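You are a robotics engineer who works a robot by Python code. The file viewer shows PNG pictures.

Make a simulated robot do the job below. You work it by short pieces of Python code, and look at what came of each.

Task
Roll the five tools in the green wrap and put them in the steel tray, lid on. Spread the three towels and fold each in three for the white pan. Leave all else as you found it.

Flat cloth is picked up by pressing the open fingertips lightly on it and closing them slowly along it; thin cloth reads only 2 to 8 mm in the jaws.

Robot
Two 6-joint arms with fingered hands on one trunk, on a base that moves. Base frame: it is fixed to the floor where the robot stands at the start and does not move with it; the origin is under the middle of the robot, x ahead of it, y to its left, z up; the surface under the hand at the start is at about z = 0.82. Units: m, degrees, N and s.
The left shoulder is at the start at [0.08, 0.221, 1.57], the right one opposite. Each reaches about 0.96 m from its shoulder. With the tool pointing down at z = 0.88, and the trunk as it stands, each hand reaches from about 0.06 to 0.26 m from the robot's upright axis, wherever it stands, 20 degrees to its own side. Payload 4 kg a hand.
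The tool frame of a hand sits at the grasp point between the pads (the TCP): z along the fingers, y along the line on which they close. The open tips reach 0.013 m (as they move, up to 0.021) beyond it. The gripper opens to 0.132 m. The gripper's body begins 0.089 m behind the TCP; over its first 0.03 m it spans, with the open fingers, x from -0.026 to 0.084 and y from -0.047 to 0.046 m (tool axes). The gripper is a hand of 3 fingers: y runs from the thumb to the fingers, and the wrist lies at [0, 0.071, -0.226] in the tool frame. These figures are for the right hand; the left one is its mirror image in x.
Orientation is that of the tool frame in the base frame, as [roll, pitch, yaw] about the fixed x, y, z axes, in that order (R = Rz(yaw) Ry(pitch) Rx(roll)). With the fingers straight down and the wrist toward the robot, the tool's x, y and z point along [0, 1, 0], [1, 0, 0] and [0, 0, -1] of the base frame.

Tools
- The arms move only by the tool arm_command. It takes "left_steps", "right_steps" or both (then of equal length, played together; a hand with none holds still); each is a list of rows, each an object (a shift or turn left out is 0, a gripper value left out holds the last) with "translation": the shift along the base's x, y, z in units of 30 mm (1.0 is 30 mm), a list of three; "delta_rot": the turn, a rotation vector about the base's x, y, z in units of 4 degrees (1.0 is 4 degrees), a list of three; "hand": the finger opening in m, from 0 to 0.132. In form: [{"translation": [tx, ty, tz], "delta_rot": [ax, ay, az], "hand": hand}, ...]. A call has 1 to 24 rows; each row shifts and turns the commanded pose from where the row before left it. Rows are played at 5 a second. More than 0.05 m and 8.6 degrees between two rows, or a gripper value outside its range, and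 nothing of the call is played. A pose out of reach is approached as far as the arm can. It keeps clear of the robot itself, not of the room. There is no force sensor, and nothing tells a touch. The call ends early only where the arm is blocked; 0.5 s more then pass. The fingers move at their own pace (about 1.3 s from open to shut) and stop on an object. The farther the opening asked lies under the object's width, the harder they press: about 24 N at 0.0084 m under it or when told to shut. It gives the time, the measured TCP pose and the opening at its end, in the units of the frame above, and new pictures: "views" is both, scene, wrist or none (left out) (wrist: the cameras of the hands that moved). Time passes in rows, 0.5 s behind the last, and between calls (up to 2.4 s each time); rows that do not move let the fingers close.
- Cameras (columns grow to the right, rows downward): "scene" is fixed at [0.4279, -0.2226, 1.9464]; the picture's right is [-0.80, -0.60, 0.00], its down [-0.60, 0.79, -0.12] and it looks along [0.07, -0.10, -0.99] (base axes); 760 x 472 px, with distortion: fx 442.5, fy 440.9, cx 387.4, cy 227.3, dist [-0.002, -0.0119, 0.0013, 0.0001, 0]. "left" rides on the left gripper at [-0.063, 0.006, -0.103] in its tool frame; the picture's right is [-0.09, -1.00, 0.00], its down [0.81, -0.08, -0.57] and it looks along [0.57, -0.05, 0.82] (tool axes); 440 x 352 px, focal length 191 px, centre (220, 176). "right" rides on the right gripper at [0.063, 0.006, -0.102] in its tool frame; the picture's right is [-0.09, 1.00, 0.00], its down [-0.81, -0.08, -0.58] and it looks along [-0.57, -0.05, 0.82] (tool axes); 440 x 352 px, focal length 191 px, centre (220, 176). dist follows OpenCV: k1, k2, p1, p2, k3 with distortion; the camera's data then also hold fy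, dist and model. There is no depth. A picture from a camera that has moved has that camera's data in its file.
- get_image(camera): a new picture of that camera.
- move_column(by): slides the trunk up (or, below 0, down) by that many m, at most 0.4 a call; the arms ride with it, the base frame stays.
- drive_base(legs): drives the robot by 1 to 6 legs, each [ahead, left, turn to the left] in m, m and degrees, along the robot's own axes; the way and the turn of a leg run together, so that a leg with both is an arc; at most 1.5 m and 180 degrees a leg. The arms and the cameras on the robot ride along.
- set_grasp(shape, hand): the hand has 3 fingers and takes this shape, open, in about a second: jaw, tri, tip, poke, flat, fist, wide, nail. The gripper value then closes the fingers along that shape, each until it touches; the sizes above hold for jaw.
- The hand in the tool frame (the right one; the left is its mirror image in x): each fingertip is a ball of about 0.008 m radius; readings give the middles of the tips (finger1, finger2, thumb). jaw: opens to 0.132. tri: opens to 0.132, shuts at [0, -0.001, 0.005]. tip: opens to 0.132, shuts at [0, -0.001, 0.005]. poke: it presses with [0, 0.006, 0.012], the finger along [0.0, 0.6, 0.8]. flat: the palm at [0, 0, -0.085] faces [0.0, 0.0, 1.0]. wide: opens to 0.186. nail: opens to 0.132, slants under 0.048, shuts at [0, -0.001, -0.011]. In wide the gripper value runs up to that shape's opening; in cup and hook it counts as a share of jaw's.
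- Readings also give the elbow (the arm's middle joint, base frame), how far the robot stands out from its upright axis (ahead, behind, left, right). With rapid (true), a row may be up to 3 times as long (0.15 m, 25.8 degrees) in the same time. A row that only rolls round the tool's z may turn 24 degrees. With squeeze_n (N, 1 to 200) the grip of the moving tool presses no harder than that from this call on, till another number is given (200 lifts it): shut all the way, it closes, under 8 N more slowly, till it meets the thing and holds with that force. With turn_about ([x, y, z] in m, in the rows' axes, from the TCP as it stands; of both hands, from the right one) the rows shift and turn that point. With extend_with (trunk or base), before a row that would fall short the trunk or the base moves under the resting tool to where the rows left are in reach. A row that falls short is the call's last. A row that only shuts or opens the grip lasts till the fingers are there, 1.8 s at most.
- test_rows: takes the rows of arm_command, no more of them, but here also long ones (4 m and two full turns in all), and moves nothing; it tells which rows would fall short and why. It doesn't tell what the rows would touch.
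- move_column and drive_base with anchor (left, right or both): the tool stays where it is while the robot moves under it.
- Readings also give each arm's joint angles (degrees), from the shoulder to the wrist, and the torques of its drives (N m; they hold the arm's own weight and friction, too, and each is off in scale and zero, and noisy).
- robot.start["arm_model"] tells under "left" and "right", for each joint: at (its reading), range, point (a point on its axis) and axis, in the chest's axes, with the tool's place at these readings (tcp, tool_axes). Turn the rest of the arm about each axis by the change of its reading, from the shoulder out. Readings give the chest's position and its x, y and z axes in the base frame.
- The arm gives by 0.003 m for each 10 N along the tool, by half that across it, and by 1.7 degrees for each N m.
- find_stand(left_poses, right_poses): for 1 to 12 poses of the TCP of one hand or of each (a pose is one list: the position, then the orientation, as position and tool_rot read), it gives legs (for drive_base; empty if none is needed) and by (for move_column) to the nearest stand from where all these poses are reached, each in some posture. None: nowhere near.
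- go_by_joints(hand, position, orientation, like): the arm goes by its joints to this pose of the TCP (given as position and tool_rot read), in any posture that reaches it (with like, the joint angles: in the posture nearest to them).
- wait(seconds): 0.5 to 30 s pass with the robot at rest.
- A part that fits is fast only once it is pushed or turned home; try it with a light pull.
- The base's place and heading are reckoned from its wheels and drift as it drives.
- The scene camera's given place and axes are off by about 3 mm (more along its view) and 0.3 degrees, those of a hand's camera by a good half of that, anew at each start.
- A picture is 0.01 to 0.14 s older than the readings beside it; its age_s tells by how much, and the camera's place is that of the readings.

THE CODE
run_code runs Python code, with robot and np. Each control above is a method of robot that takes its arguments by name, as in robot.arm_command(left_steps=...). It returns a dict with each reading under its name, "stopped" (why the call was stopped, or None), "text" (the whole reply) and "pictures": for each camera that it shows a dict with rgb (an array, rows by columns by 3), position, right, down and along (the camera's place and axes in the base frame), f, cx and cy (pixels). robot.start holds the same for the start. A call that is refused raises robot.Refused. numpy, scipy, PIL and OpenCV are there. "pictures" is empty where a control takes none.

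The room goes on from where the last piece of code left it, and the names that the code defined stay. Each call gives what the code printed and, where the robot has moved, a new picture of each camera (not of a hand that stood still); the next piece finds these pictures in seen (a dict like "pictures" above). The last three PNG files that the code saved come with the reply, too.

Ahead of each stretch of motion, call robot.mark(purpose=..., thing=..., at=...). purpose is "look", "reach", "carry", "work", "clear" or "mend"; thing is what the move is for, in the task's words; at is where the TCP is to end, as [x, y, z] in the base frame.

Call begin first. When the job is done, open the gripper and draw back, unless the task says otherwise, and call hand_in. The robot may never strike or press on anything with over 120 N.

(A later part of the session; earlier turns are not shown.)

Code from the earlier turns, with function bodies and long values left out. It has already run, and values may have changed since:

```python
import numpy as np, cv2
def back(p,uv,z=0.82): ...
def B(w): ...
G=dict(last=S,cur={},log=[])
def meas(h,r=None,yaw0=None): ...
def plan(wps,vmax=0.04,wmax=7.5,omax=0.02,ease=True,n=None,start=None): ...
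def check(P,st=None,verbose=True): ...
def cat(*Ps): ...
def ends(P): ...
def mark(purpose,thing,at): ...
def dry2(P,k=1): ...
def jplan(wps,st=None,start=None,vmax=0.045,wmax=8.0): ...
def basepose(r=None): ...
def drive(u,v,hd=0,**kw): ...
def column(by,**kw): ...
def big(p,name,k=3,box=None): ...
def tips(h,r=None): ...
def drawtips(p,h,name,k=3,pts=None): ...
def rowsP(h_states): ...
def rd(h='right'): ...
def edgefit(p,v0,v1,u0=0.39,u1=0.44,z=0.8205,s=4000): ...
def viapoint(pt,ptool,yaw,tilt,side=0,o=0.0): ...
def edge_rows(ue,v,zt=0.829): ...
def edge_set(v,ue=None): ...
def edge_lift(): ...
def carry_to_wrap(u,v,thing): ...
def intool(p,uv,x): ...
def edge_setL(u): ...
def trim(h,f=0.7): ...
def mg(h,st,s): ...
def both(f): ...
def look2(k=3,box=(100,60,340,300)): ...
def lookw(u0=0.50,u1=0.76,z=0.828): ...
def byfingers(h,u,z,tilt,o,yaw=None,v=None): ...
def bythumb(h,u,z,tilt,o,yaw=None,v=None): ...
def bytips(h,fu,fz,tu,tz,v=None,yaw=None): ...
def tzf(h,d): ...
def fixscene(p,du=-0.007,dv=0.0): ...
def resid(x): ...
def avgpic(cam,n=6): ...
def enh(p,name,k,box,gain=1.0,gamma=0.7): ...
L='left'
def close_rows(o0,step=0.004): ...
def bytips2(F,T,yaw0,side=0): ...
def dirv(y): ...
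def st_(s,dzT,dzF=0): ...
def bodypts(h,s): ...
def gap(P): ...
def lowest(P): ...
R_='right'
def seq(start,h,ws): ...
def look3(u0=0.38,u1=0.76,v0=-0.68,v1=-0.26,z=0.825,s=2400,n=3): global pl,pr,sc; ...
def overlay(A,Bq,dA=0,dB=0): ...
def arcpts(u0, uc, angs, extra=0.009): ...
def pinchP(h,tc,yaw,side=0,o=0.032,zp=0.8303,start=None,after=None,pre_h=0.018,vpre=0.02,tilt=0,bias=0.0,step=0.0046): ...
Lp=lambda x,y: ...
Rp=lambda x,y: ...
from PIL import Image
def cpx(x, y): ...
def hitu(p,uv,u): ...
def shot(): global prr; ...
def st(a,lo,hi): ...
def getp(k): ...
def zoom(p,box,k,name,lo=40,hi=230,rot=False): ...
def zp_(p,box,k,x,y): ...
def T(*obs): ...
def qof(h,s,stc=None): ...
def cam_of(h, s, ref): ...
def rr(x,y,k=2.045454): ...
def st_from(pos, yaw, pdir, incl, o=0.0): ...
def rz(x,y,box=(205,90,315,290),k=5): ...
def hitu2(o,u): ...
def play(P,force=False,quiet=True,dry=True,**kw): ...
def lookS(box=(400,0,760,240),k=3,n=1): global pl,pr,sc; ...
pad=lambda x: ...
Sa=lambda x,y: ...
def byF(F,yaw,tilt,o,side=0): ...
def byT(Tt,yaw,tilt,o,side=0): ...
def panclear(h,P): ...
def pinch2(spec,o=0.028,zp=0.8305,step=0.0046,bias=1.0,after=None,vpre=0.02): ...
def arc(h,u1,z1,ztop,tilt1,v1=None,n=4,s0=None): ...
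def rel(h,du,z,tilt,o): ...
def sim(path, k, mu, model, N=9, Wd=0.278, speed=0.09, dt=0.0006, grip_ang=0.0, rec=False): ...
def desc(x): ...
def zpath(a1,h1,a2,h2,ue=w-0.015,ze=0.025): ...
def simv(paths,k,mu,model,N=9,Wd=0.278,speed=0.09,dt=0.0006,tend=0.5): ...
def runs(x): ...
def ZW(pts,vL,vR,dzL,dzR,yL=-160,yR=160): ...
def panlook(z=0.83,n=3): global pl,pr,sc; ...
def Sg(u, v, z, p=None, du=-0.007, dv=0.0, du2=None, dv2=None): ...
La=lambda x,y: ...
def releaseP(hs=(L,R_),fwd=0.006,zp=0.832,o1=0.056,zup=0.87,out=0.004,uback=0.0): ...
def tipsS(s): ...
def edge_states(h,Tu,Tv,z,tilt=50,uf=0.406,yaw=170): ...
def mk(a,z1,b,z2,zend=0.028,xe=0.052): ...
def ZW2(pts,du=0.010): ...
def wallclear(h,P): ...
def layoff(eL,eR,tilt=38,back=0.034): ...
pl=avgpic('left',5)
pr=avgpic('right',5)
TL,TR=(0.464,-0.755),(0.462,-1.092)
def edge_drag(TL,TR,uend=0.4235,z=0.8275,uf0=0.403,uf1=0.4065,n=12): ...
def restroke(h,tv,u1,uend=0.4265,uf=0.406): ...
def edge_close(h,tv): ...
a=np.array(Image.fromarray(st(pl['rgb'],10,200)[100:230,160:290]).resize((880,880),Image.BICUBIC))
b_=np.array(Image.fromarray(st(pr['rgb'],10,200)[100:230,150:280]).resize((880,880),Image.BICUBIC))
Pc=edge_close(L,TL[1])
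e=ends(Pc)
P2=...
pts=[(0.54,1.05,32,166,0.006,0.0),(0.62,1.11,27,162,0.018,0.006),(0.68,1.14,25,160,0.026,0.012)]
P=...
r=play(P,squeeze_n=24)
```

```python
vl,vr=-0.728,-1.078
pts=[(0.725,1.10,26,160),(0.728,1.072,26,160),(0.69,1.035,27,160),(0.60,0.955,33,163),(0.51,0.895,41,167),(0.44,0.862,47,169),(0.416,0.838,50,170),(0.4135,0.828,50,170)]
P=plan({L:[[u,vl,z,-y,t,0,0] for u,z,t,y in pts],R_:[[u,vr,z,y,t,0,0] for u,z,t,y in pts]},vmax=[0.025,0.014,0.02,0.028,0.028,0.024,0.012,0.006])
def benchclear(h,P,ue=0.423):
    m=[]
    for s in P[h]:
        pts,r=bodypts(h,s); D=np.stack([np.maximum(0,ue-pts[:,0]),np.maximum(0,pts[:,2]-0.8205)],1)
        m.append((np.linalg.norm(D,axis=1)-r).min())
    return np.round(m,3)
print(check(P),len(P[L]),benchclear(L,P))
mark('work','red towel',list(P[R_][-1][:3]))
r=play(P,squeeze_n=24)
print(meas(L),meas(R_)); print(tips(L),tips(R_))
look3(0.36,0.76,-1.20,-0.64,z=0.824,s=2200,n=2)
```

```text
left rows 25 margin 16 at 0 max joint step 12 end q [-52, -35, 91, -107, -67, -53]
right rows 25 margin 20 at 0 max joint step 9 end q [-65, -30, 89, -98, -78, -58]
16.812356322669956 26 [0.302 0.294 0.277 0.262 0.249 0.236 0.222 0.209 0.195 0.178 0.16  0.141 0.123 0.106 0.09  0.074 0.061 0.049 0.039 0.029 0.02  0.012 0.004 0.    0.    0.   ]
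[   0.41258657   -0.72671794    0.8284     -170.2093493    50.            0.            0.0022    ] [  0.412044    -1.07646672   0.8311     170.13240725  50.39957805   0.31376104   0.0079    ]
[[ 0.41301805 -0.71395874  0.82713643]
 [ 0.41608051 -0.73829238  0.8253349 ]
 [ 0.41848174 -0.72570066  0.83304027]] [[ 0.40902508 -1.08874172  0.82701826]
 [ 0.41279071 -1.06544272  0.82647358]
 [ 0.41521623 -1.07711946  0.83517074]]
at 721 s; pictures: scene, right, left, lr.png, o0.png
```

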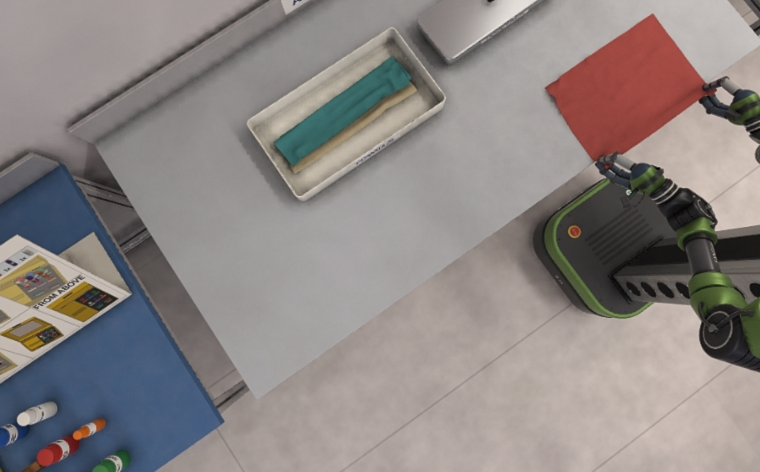

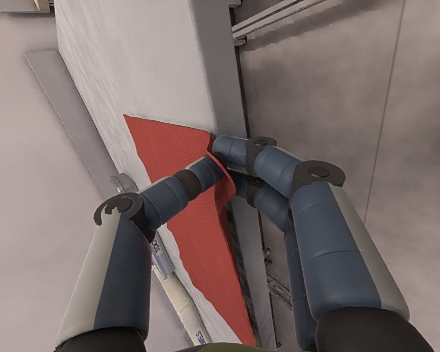

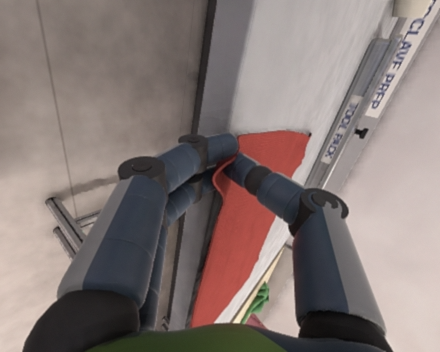

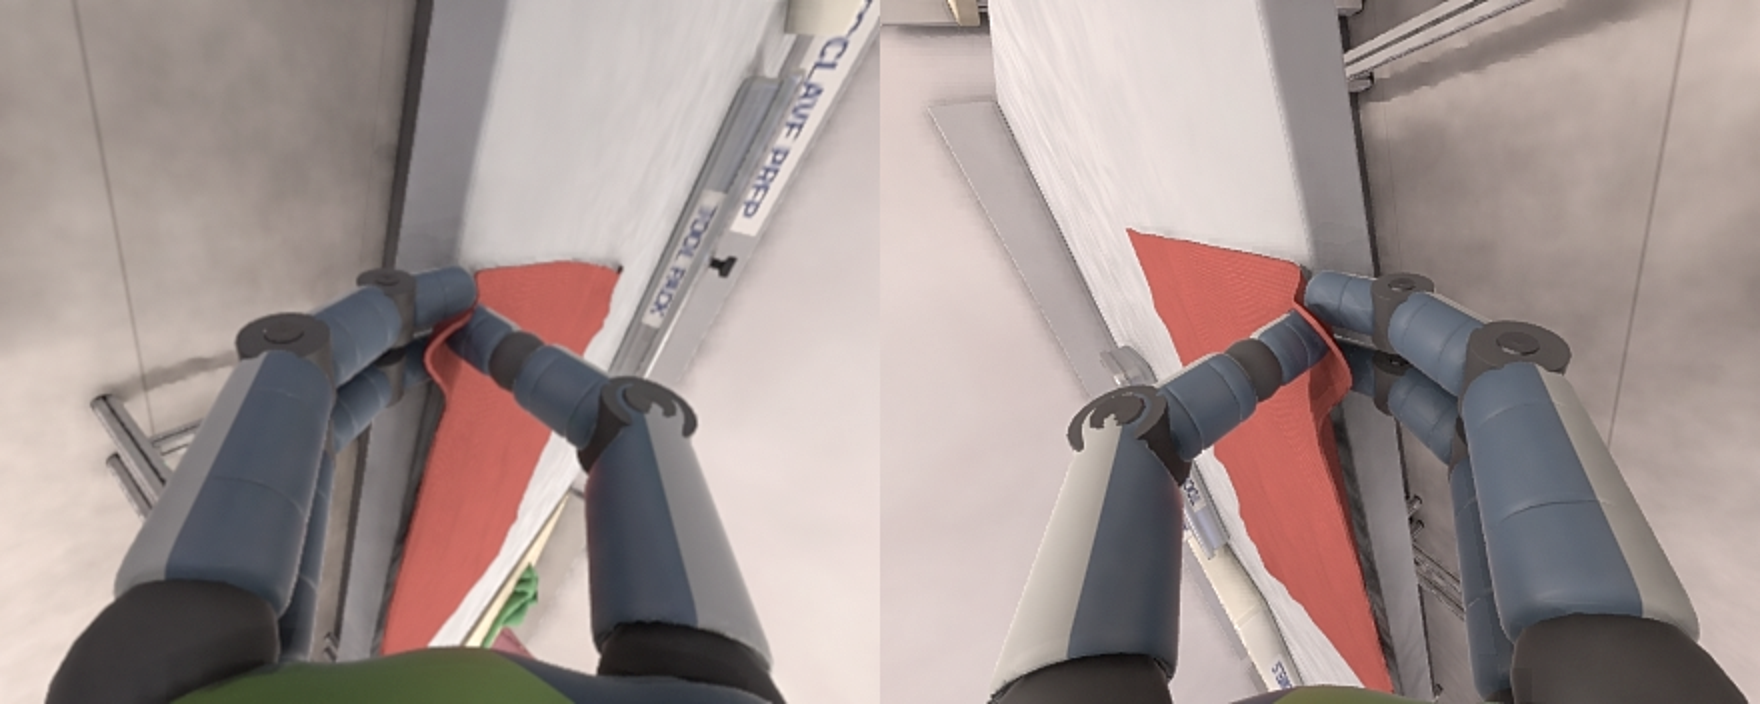

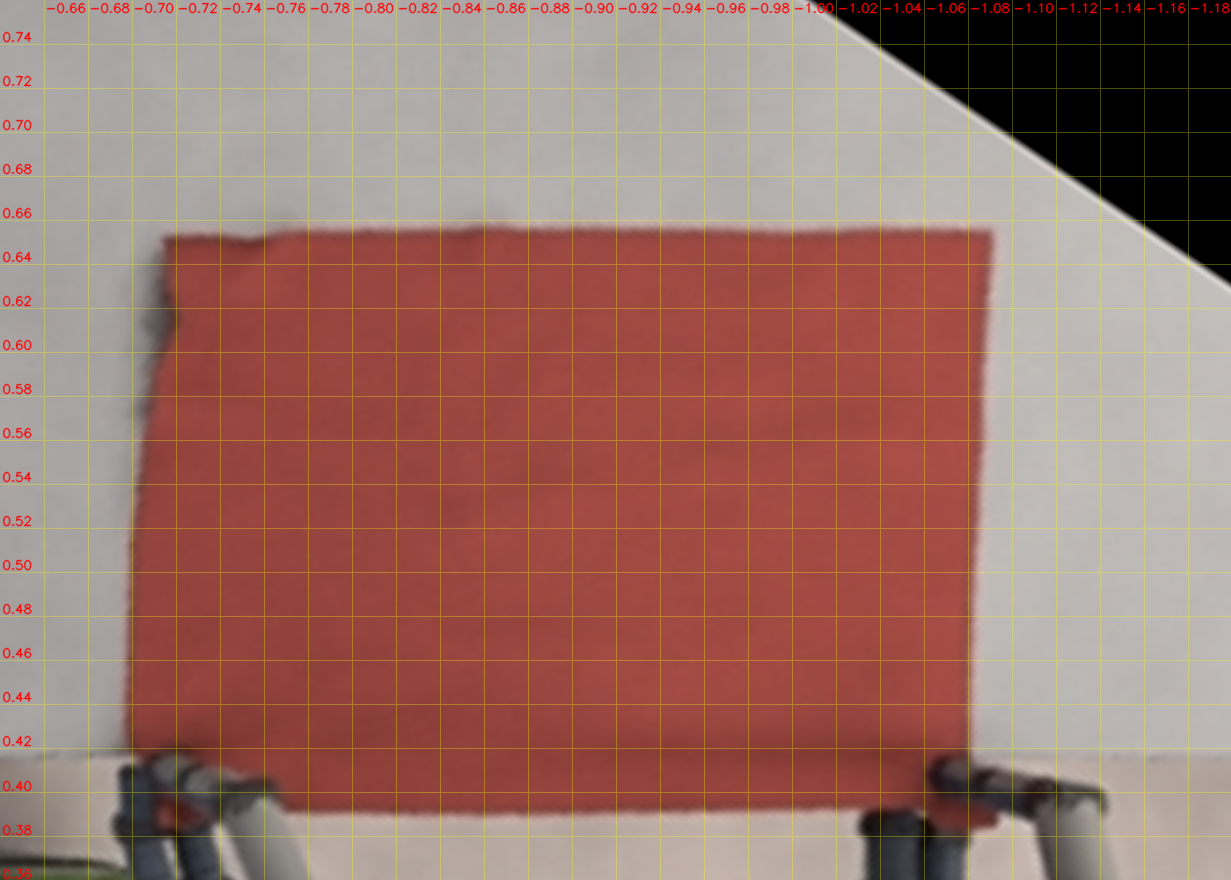

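```python
ws={}
for h,tv,dv in ((L,vl,-0.005),(R_,vr,0.003)):
    yw=G['cur'][h][3]; F=tipsS(G['cur'][h])[:2].mean(0)
    ws[h]=[list(byF([0.4095,F[1],0.819],yw,50,0.014)),list(byF([0.409,F[1],0.808],yw,50,0.032)),list(byF([0.409,F[1]+dv,0.792],yw,50,0.05))]
P=plan(ws,vmax=0.008,omax=0.009)
print(check(P),benchclear(L,P)); print(np.round(tipsS(P[L][-1]),3))
mark('clear','red towel',list(P[R_][-1][:3]))
r=play(P,squeeze_n=24)
look3(0.36,0.76,-1.20,-0.64,z=0.824,s=2200,n=2)
a=np.array(Image.fromarray(st(pl['rgb'],10,200)[90:240,150:300]).resize((880,880),Image.BICUBIC));b_=np.array(Image.fromarray(st(pr['rgb'],10,200)[90:240,140:290]).resize((880,880),Image.BICUBIC))
Image.fromarray(np.hstack([a,b_])).save('a.png')
```

```text
left rows 7 margin 31 at 2 max joint step 2 end q [-45, -33, 88, -111, -62, -50]
right rows 7 margin 35 at 2 max joint step 1 end q [-60, -29, 87, -101, -73, -56]
30.732293817932998 [0.    0.001 0.003 0.003 0.003 0.003 0.003 0.003]
[[ 0.411 -0.745  0.792]
 [ 0.407 -0.721  0.792]
 [ 0.451 -0.726  0.845]]
at 723 s; pictures: scene, right, left, lr.png, o0.png, a.png
```

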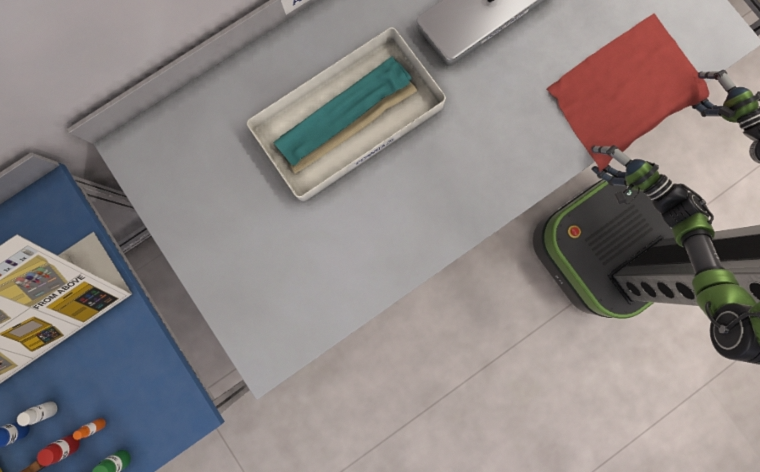

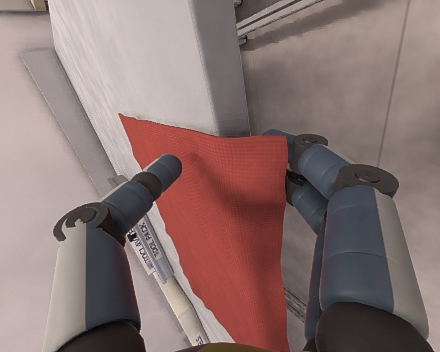

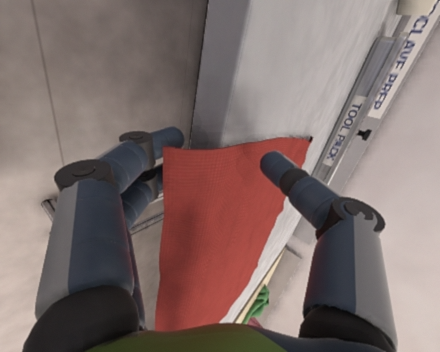

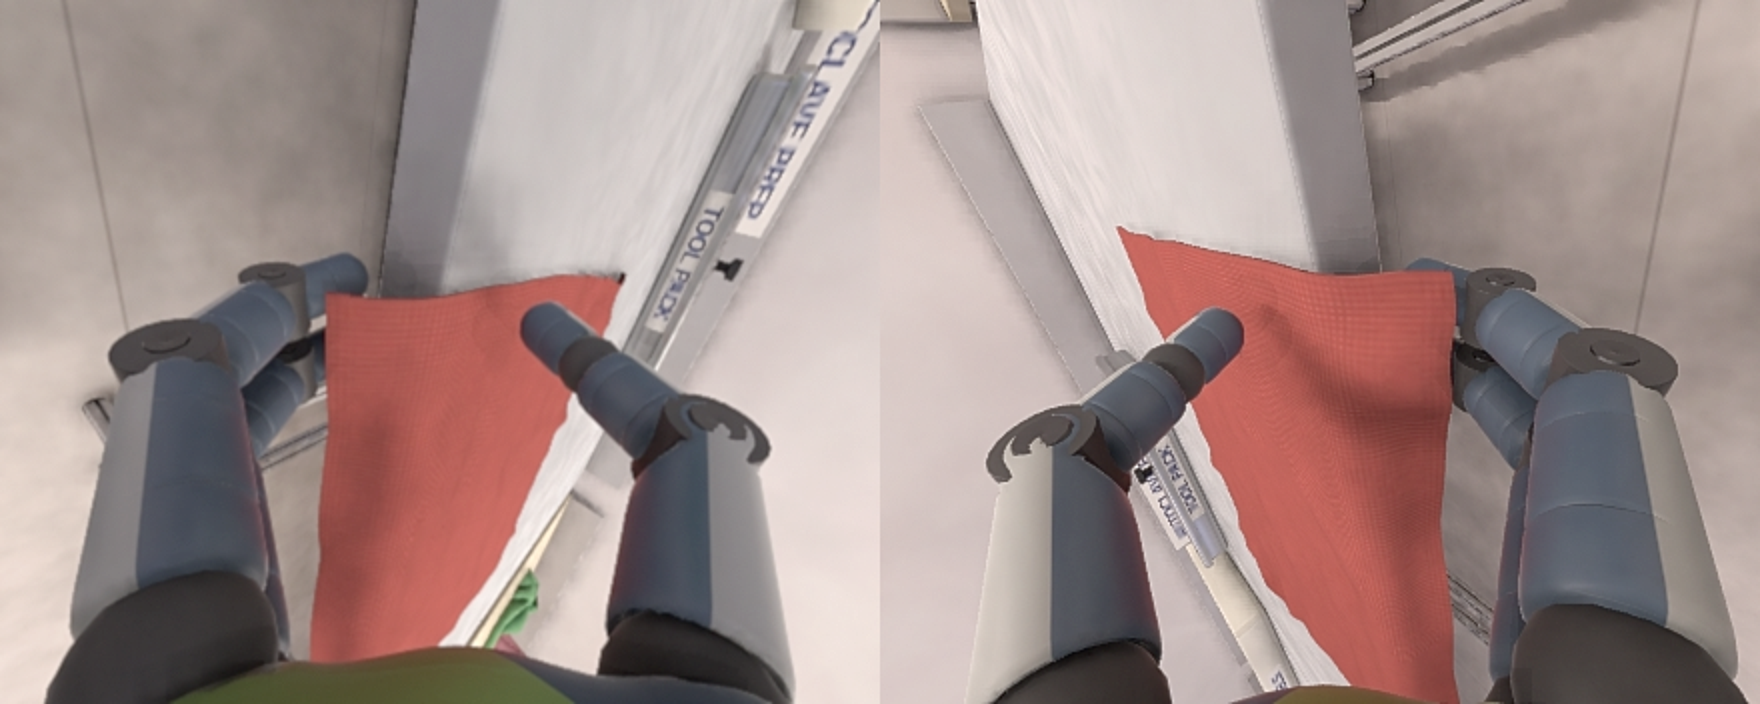

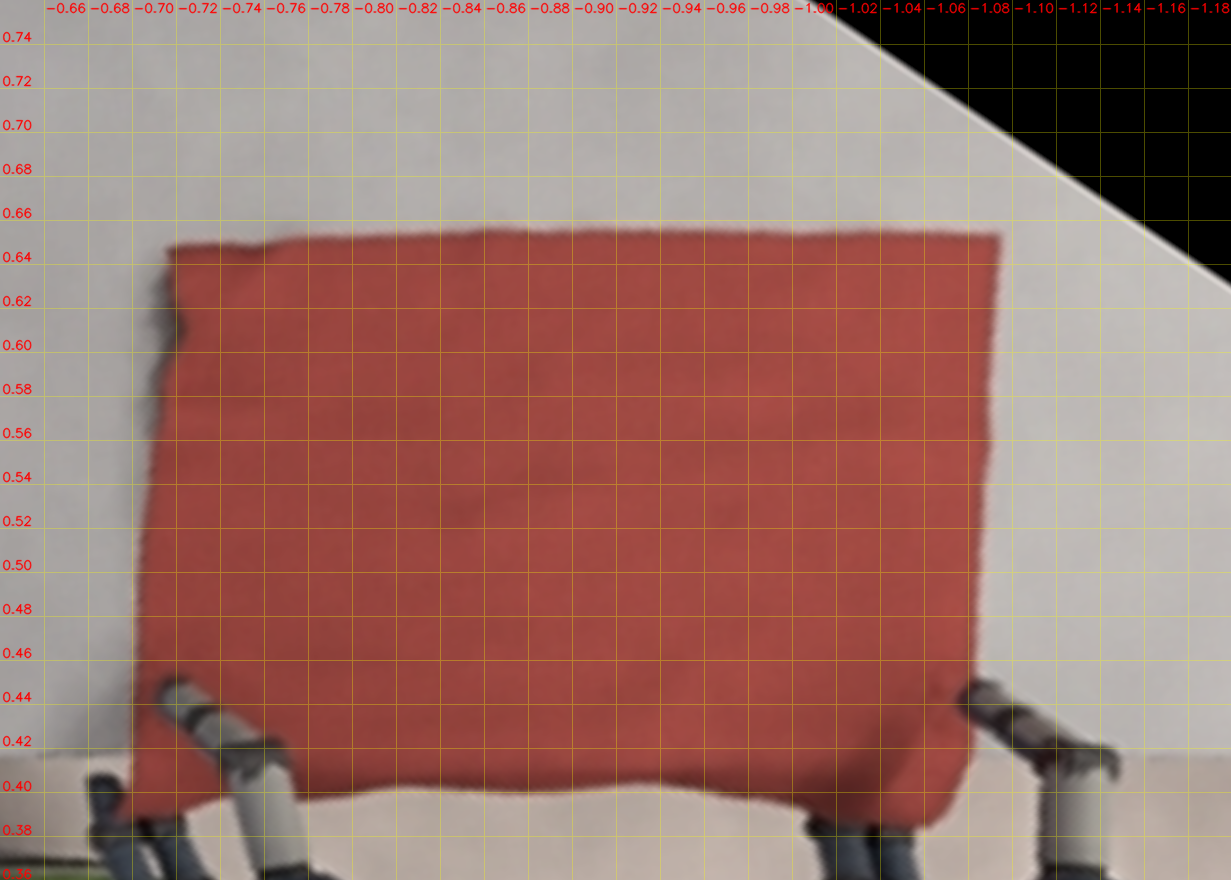

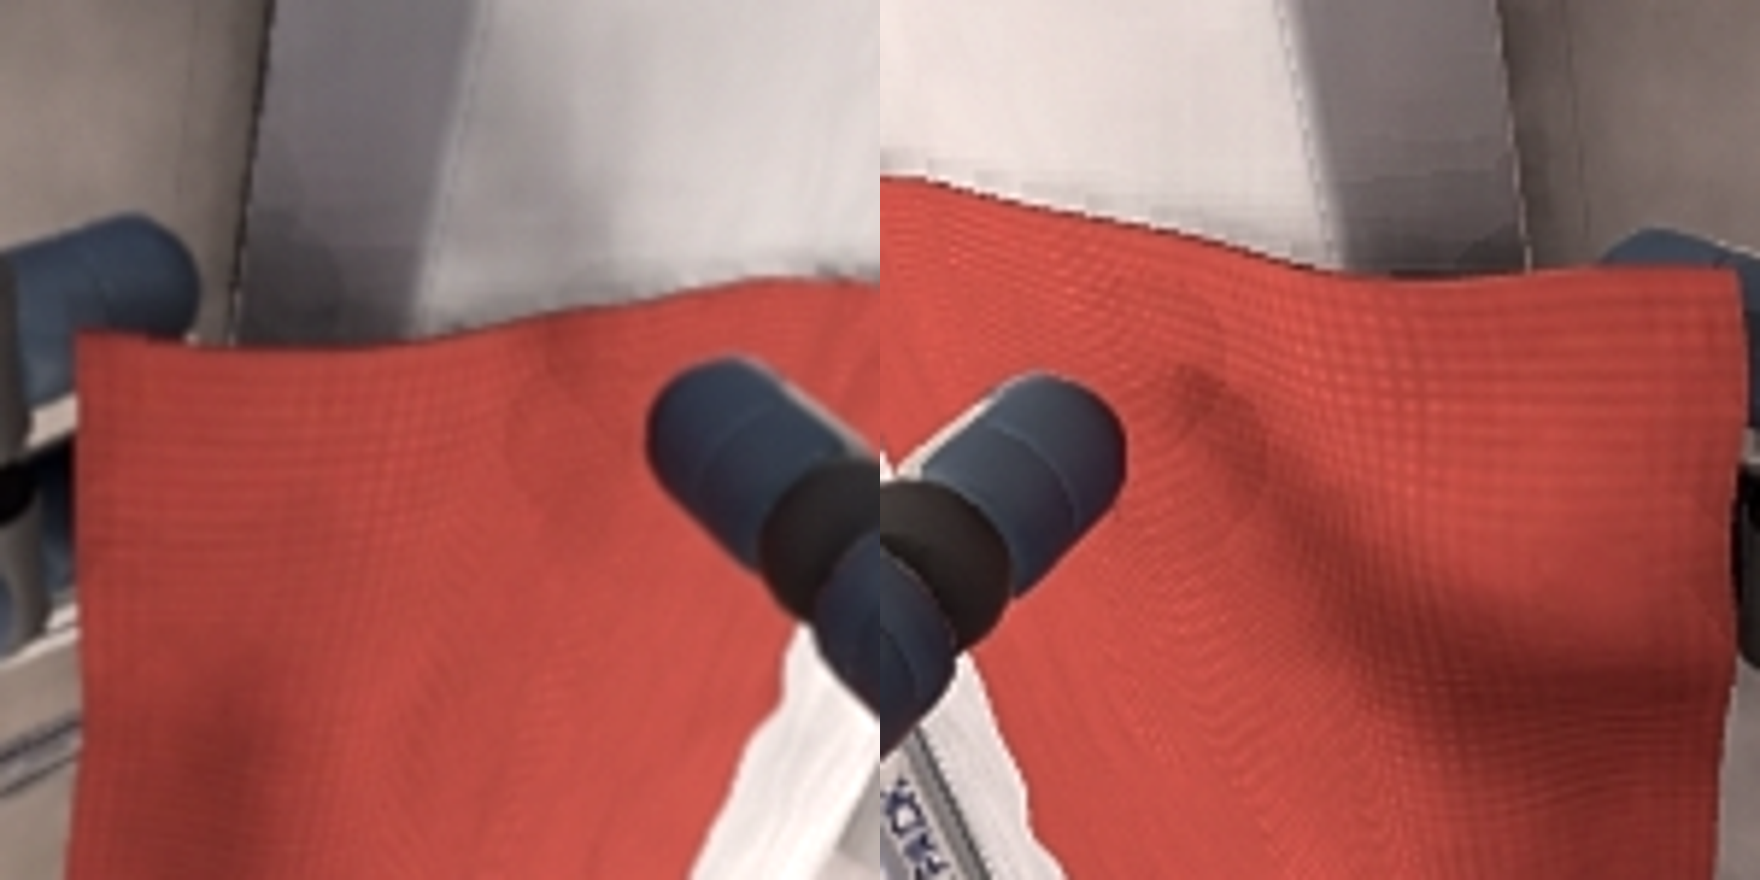

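```python
for u in (0.388,0.392,0.396): print(u,np.round(hitu2(Lp(327,294),u),4),np.round(hitu2(Lp(325,380),u),4),np.round(hitu2(Rp(1453,271),u),4),np.round(hitu2(Rp(1452,380),u),4))
print('side L',np.round(B(back(*Lp(440,296),0.822)),4),np.round(B(back(*Lp(500,284),0.822)),4))
print('side R',np.round(B(back(*Rp(1320,272),0.822)),4),np.round(B(back(*Rp(1260,260),0.822)),4))
print(tips(L),tips(R_))
```

```text
0.388 [ 0.388  -0.7139  0.8134] [ 0.388  -0.7371  0.8151] [ 0.388  -1.0918  0.803 ] [ 0.388  -1.0616  0.8057]
0.392 [ 0.392  -0.7163  0.8083] [ 0.392  -0.7413  0.8101] [ 0.392  -1.0896  0.7973] [ 0.392  -1.0573  0.8003]
0.396 [ 0.396  -0.7188  0.8032] [ 0.396  -0.7455  0.8051] [ 0.396  -1.0874  0.7917] [ 0.396  -1.0529  0.7949]
side L [ 0.4214 -0.716   0.822 ] [ 0.4571 -0.7165  0.822 ]
side R [ 0.4162 -1.0953  0.822 ] [ 0.4489 -1.0965  0.822 ]
[[ 0.4078421  -0.71771869  0.79327274]
 [ 0.40981523 -0.74214277  0.79385655]
 [ 0.4499543  -0.72296309  0.84537436]] [[ 0.40481279 -1.08499212  0.79300179]
 [ 0.41091633 -1.06170059  0.7937027 ]
 [ 0.44866732 -1.08022354  0.84582518]]
at 723 s; pictures: none, as the robot has not moved
```

```python
P={}
for h,tv0,tv1 in ((L,-0.729,-0.735),(R_,-1.079,-1.077)):
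    S=[G['cur'][h],edge_states(h,0.440,tv0,0.840,uf=0.408),edge_states(h,0.433,tv0,0.834,uf=0.408),edge_states(h,0.432,tv0,0.8285,uf=0.408),edge_states(h,0.432,tv0,0.828,uf=0.408)]
    S+=[edge_states(h,u,tv0,0.828,uf=0.408) for u in np.linspace(0.432,0.449,6)[1:]]
    S+=[edge_states(h,0.449,tv0,0.835,uf=0.4075),edge_states(h,0.449,(tv0+tv1)/2,0.842,uf=0.407),edge_states(h,0.449,tv1,0.845,uf=0.407)]
    P[h]=np.array(S)
print(check(P),benchclear(L,P))
mark('work','red towel',list(P[R_][-1][:3]))
r=play(P,squeeze_n=24)
look3(0.36,0.76,-1.20,-0.64,z=0.824,s=2200,n=2)
a=np.array(Image.fromarray(st(pl['rgb'],10,200)[90:240,150:300]).resize((880,880),Image.BICUBIC));b_=np.array(Image.fromarray(st(pr['rgb'],10,200)[90:240,140:290]).resize((880,880),Image.BICUBIC))
Image.fromarray(np.hstack([a,b_])).save('a.png')
```

```text
left rows 12 margin 33 at 2 max joint step 3 end q [-50, -32, 88, -108, -65, -52]
right rows 12 margin 37 at 2 max joint step 3 end q [-61, -28, 87, -100, -74, -57]
32.61494813777867 [ 0.003  0.003  0.003 -0.001 -0.002 -0.002 -0.002 -0.002 -0.002 -0.002  0.004  0.004  0.004]
at 725 s; pictures: scene, right, left, lr.png, o0.png, a.png
```

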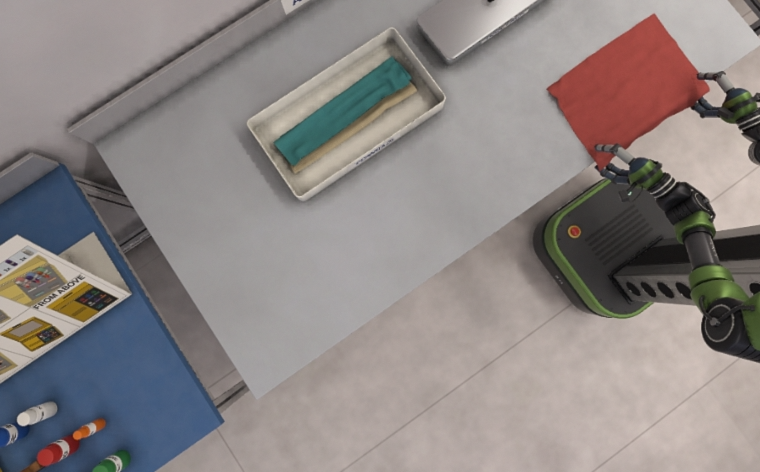

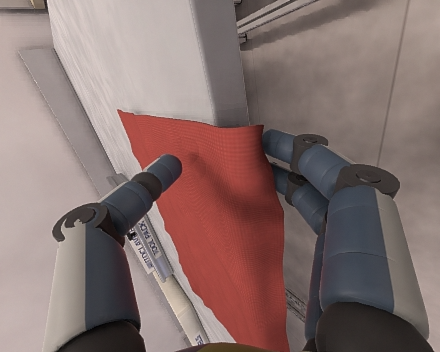

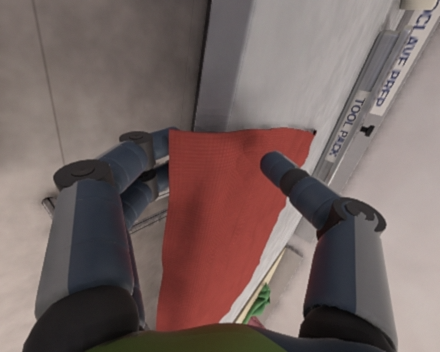

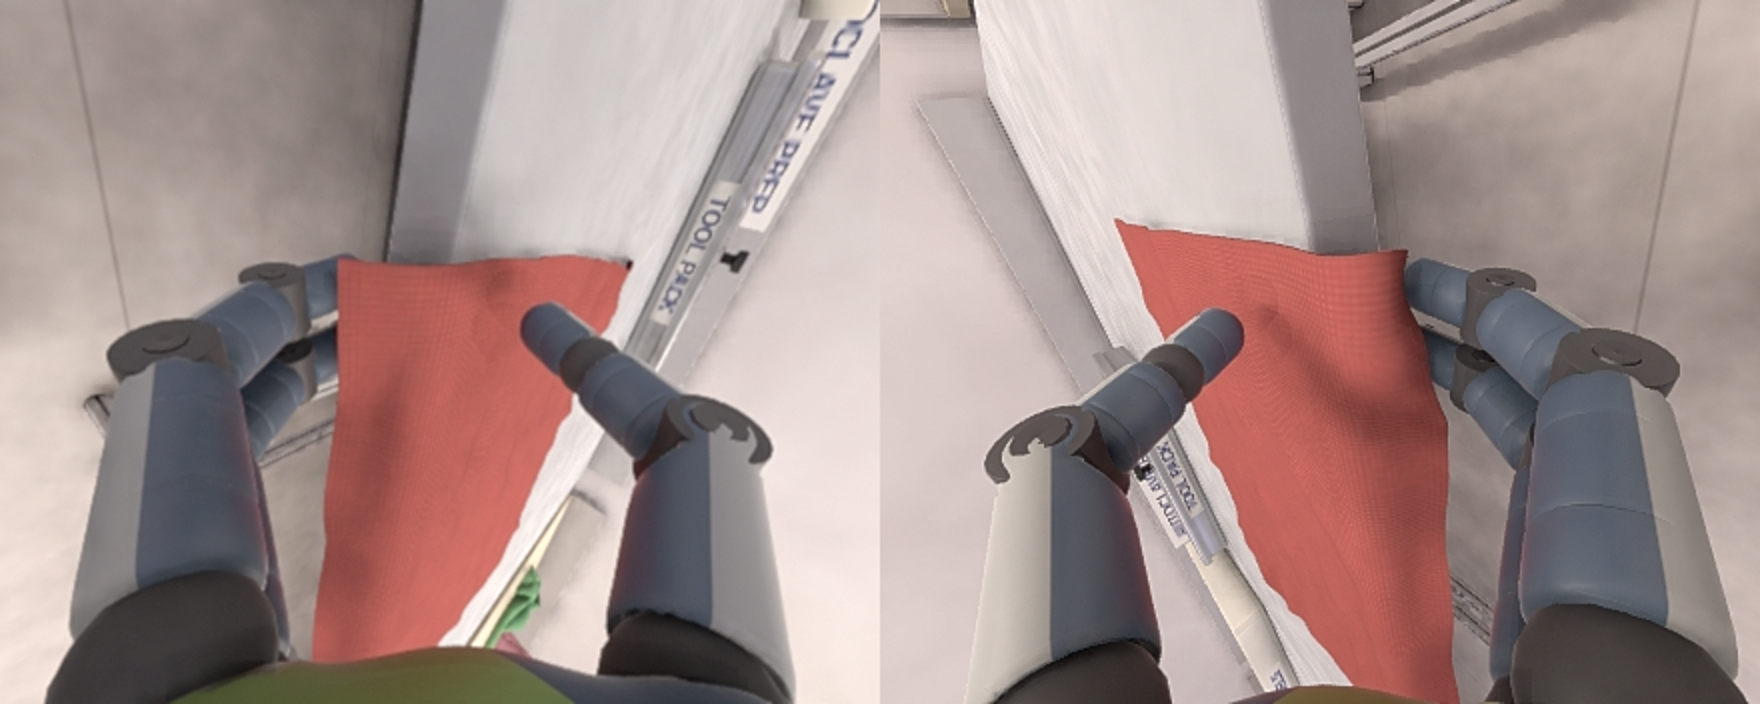

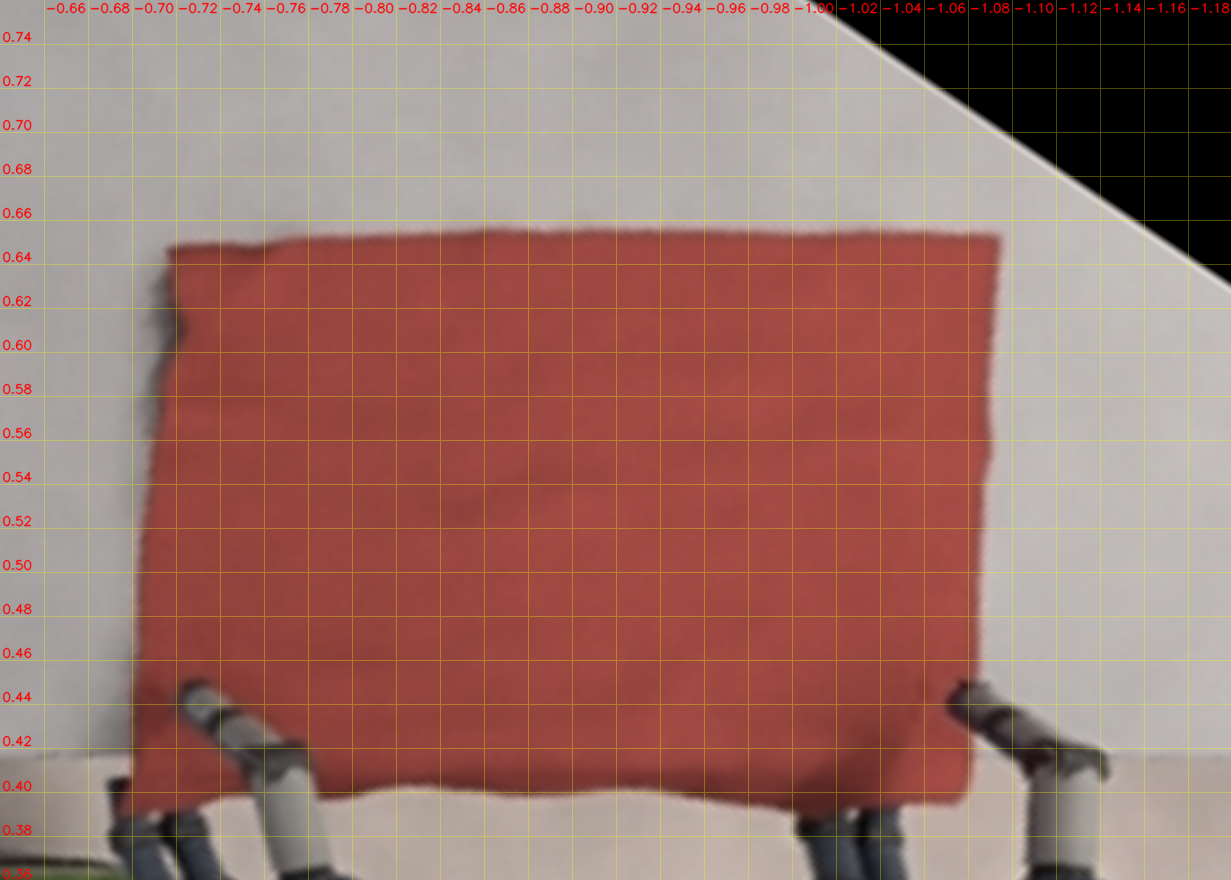

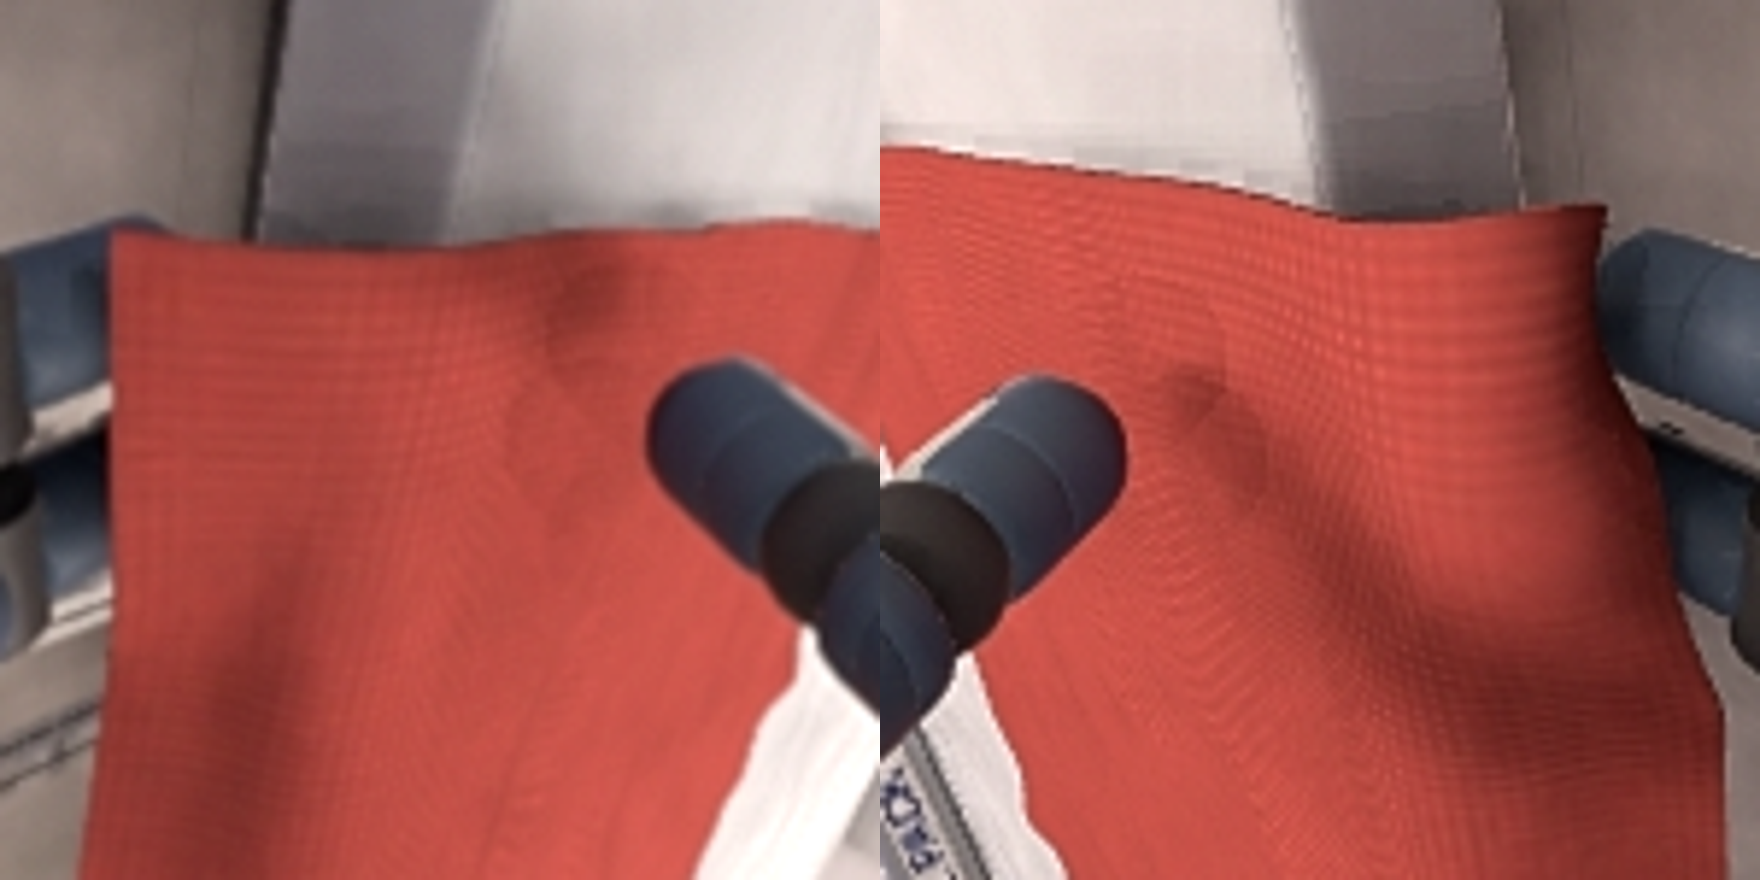

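```python
for u in (0.392,0.396,0.400,0.404): print(u,np.round(hitu2(Lp(338,258),u),4),np.round(hitu2(Lp(338,360),u),4),np.round(hitu2(Rp(1408,251),u),4),np.round(hitu2(Rp(1408,305),u),4),np.round(hitu2(Rp(1428,365),u),4))
print(tips(L),tips(R_))
sc=avgpic('scene',6)
zoom(sc,(665,65,735,125),16,'a.png',10,200)
pr=avgpic('right',4); zoom(pr,(200,100,320,240),8,'b.png',5,200)
```

```text
0.392 [ 0.392  -0.7161  0.8092] [ 0.392  -0.7431  0.8125] [ 0.392  -1.094   0.8154] [ 0.392  -1.0814  0.8172] [ 0.392  -1.0617  0.8119]
0.396 [ 0.396  -0.7178  0.8043] [ 0.396  -0.7467  0.8078] [ 0.396  -1.0925  0.8108] [ 0.396  -1.079   0.8128] [ 0.396  -1.058   0.8071]
0.4 [ 0.4    -0.7196  0.7994] [ 0.4    -0.7503  0.8031] [ 0.4    -1.0909  0.8062] [ 0.4    -1.0766  0.8084] [ 0.4    -1.0543  0.8023]
0.404 [ 0.404  -0.7214  0.7945] [ 0.404  -0.7539  0.7984] [ 0.404  -1.0894  0.8017] [ 0.404  -1.0742  0.804 ] [ 0.404  -1.0506  0.7975]
[[ 0.40449296 -0.72749461  0.79429003]
 [ 0.40982519 -0.7514387   0.79326157]
 [ 0.44863286 -0.7324351   0.84437436]] [[ 0.40656782 -1.07988847  0.79260329]
 [ 0.41149943 -1.05577646  0.79382798]
 [ 0.45005762 -1.07477933  0.84432518]]
at 725 s; pictures: a.png, b.png
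```

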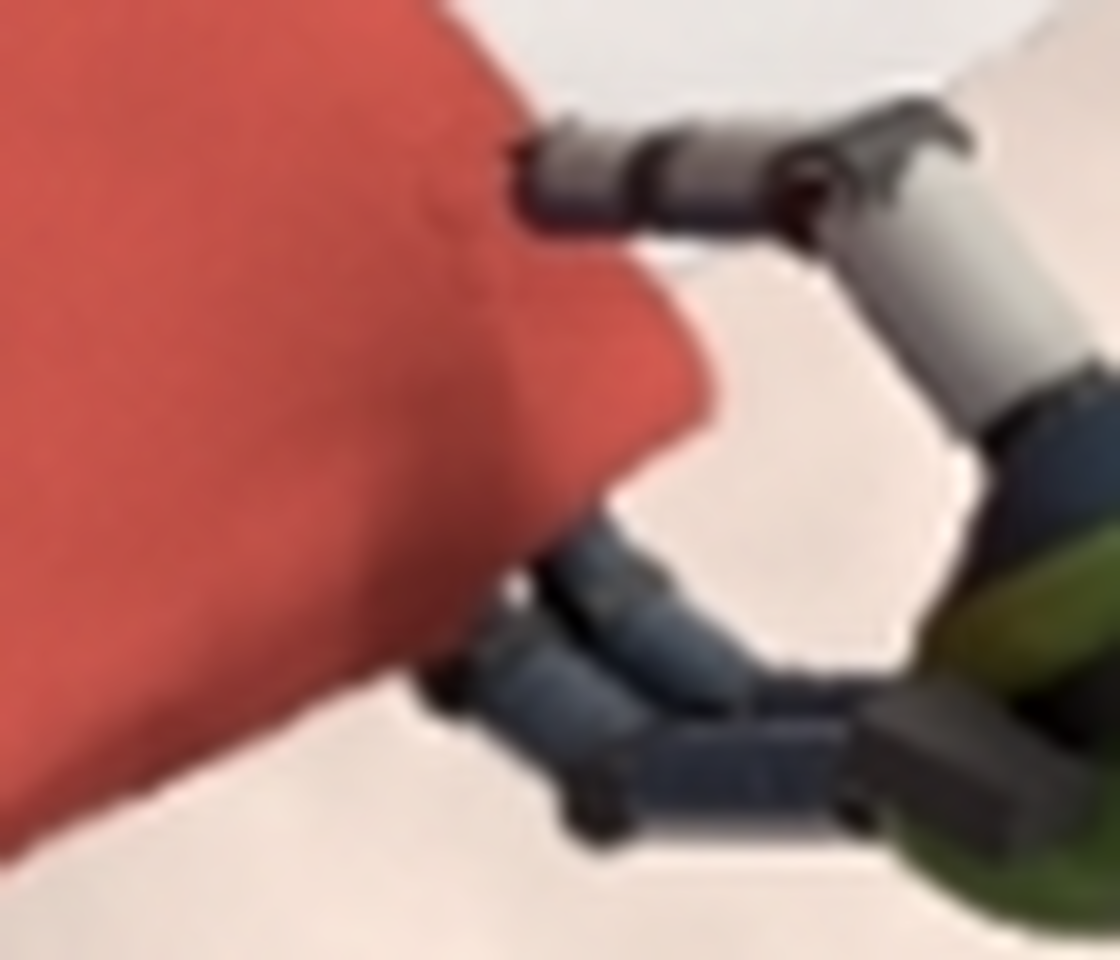

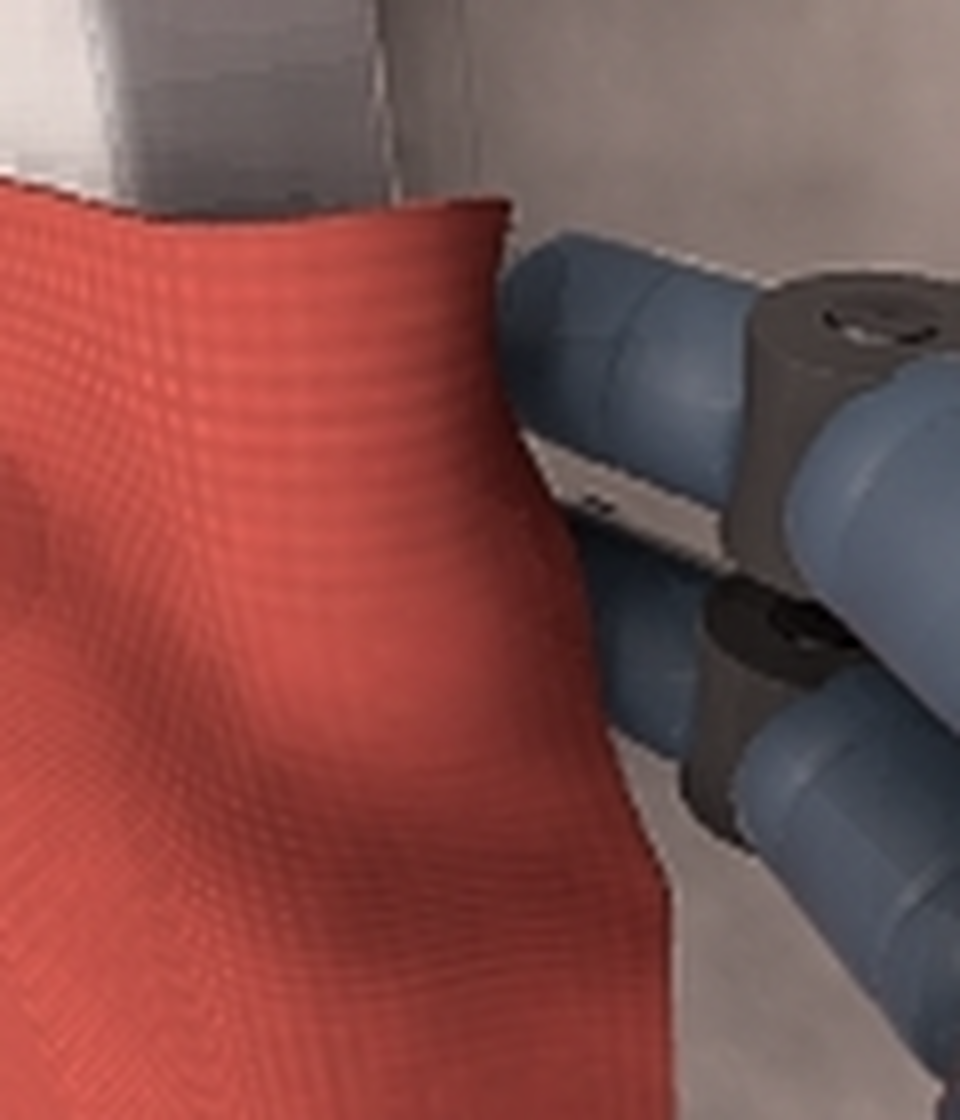

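```python
FL=tipsS(G['cur'][L])[:2].mean(0);FR=tipsS(G['cur'][R_])[:2].mean(0); print(FL,FR)
ws={L:[list(byF([u,FL[1]+dv,z],-170,50,o)) for u,z,o,dv in [(0.406,0.799,0.044,0),(0.405,0.806,0.036,0.001),(0.405,0.811,0.028,0.002),(0.407,0.815,0.02,0.003)]],
    R_:[list(byF([u,FR[1]+dv,z],170,50,o)) for u,z,o,dv in [(0.397,0.798,0.046,0),(0.393,0.808,0.04,-0.002),(0.399,0.814,0.03,-0.004),(0.407,0.816,0.02,-0.005)]]}
P=plan(ws,vmax=0.005,omax=0.006)
print(check(P),benchclear(L,P),benchclear(R_,P))
mark('mend','red towel',list(P[R_][-1][:3]))
r=play(P,squeeze_n=24); print(tips(L),tips(R_))
look3(0.36,0.76,-1.20,-0.64,z=0.824,s=2200,n=2)
a=np.array(Image.fromarray(st(pl['rgb'],10,200)[90:240,150:300]).resize((880,880),Image.BICUBIC));b_=np.array(Image.fromarray(st(pr['rgb'],10,200)[90:240,140:290]).resize((880,880),Image.BICUBIC))
Image.fromarray(np.hstack([a,b_])).save('a.png')
```

```text
[ 0.40813161 -0.7422062   0.79321001] [ 0.40813161 -1.0697938   0.79321001]
left rows 9 margin 32 at 9 max joint step 1 end q [-54, -34, 91, -105, -68, -55]
right rows 9 margin 35 at 5 max joint step 2 end q [-65, -30, 90, -97, -77, -59]
31.840881815619582 [0.004 0.005 0.005 0.006 0.007 0.007 0.007 0.007 0.006 0.005] [0.004 0.007 0.011 0.015 0.018 0.019 0.017 0.012 0.008 0.005]
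[[ 0.40575556 -0.72399293  0.81603105]
 [ 0.40983647 -0.7470353   0.81642536]
 [ 0.42518214 -0.73316794  0.84171601]] [[ 0.40424865 -1.08526033  0.81681691]
 [ 0.40778397 -1.06222195  0.817506  ]
 [ 0.42757108 -1.07829577  0.84554423]]
at 728 s; pictures: scene, right, left, lr.png, o0.png, a.png
```

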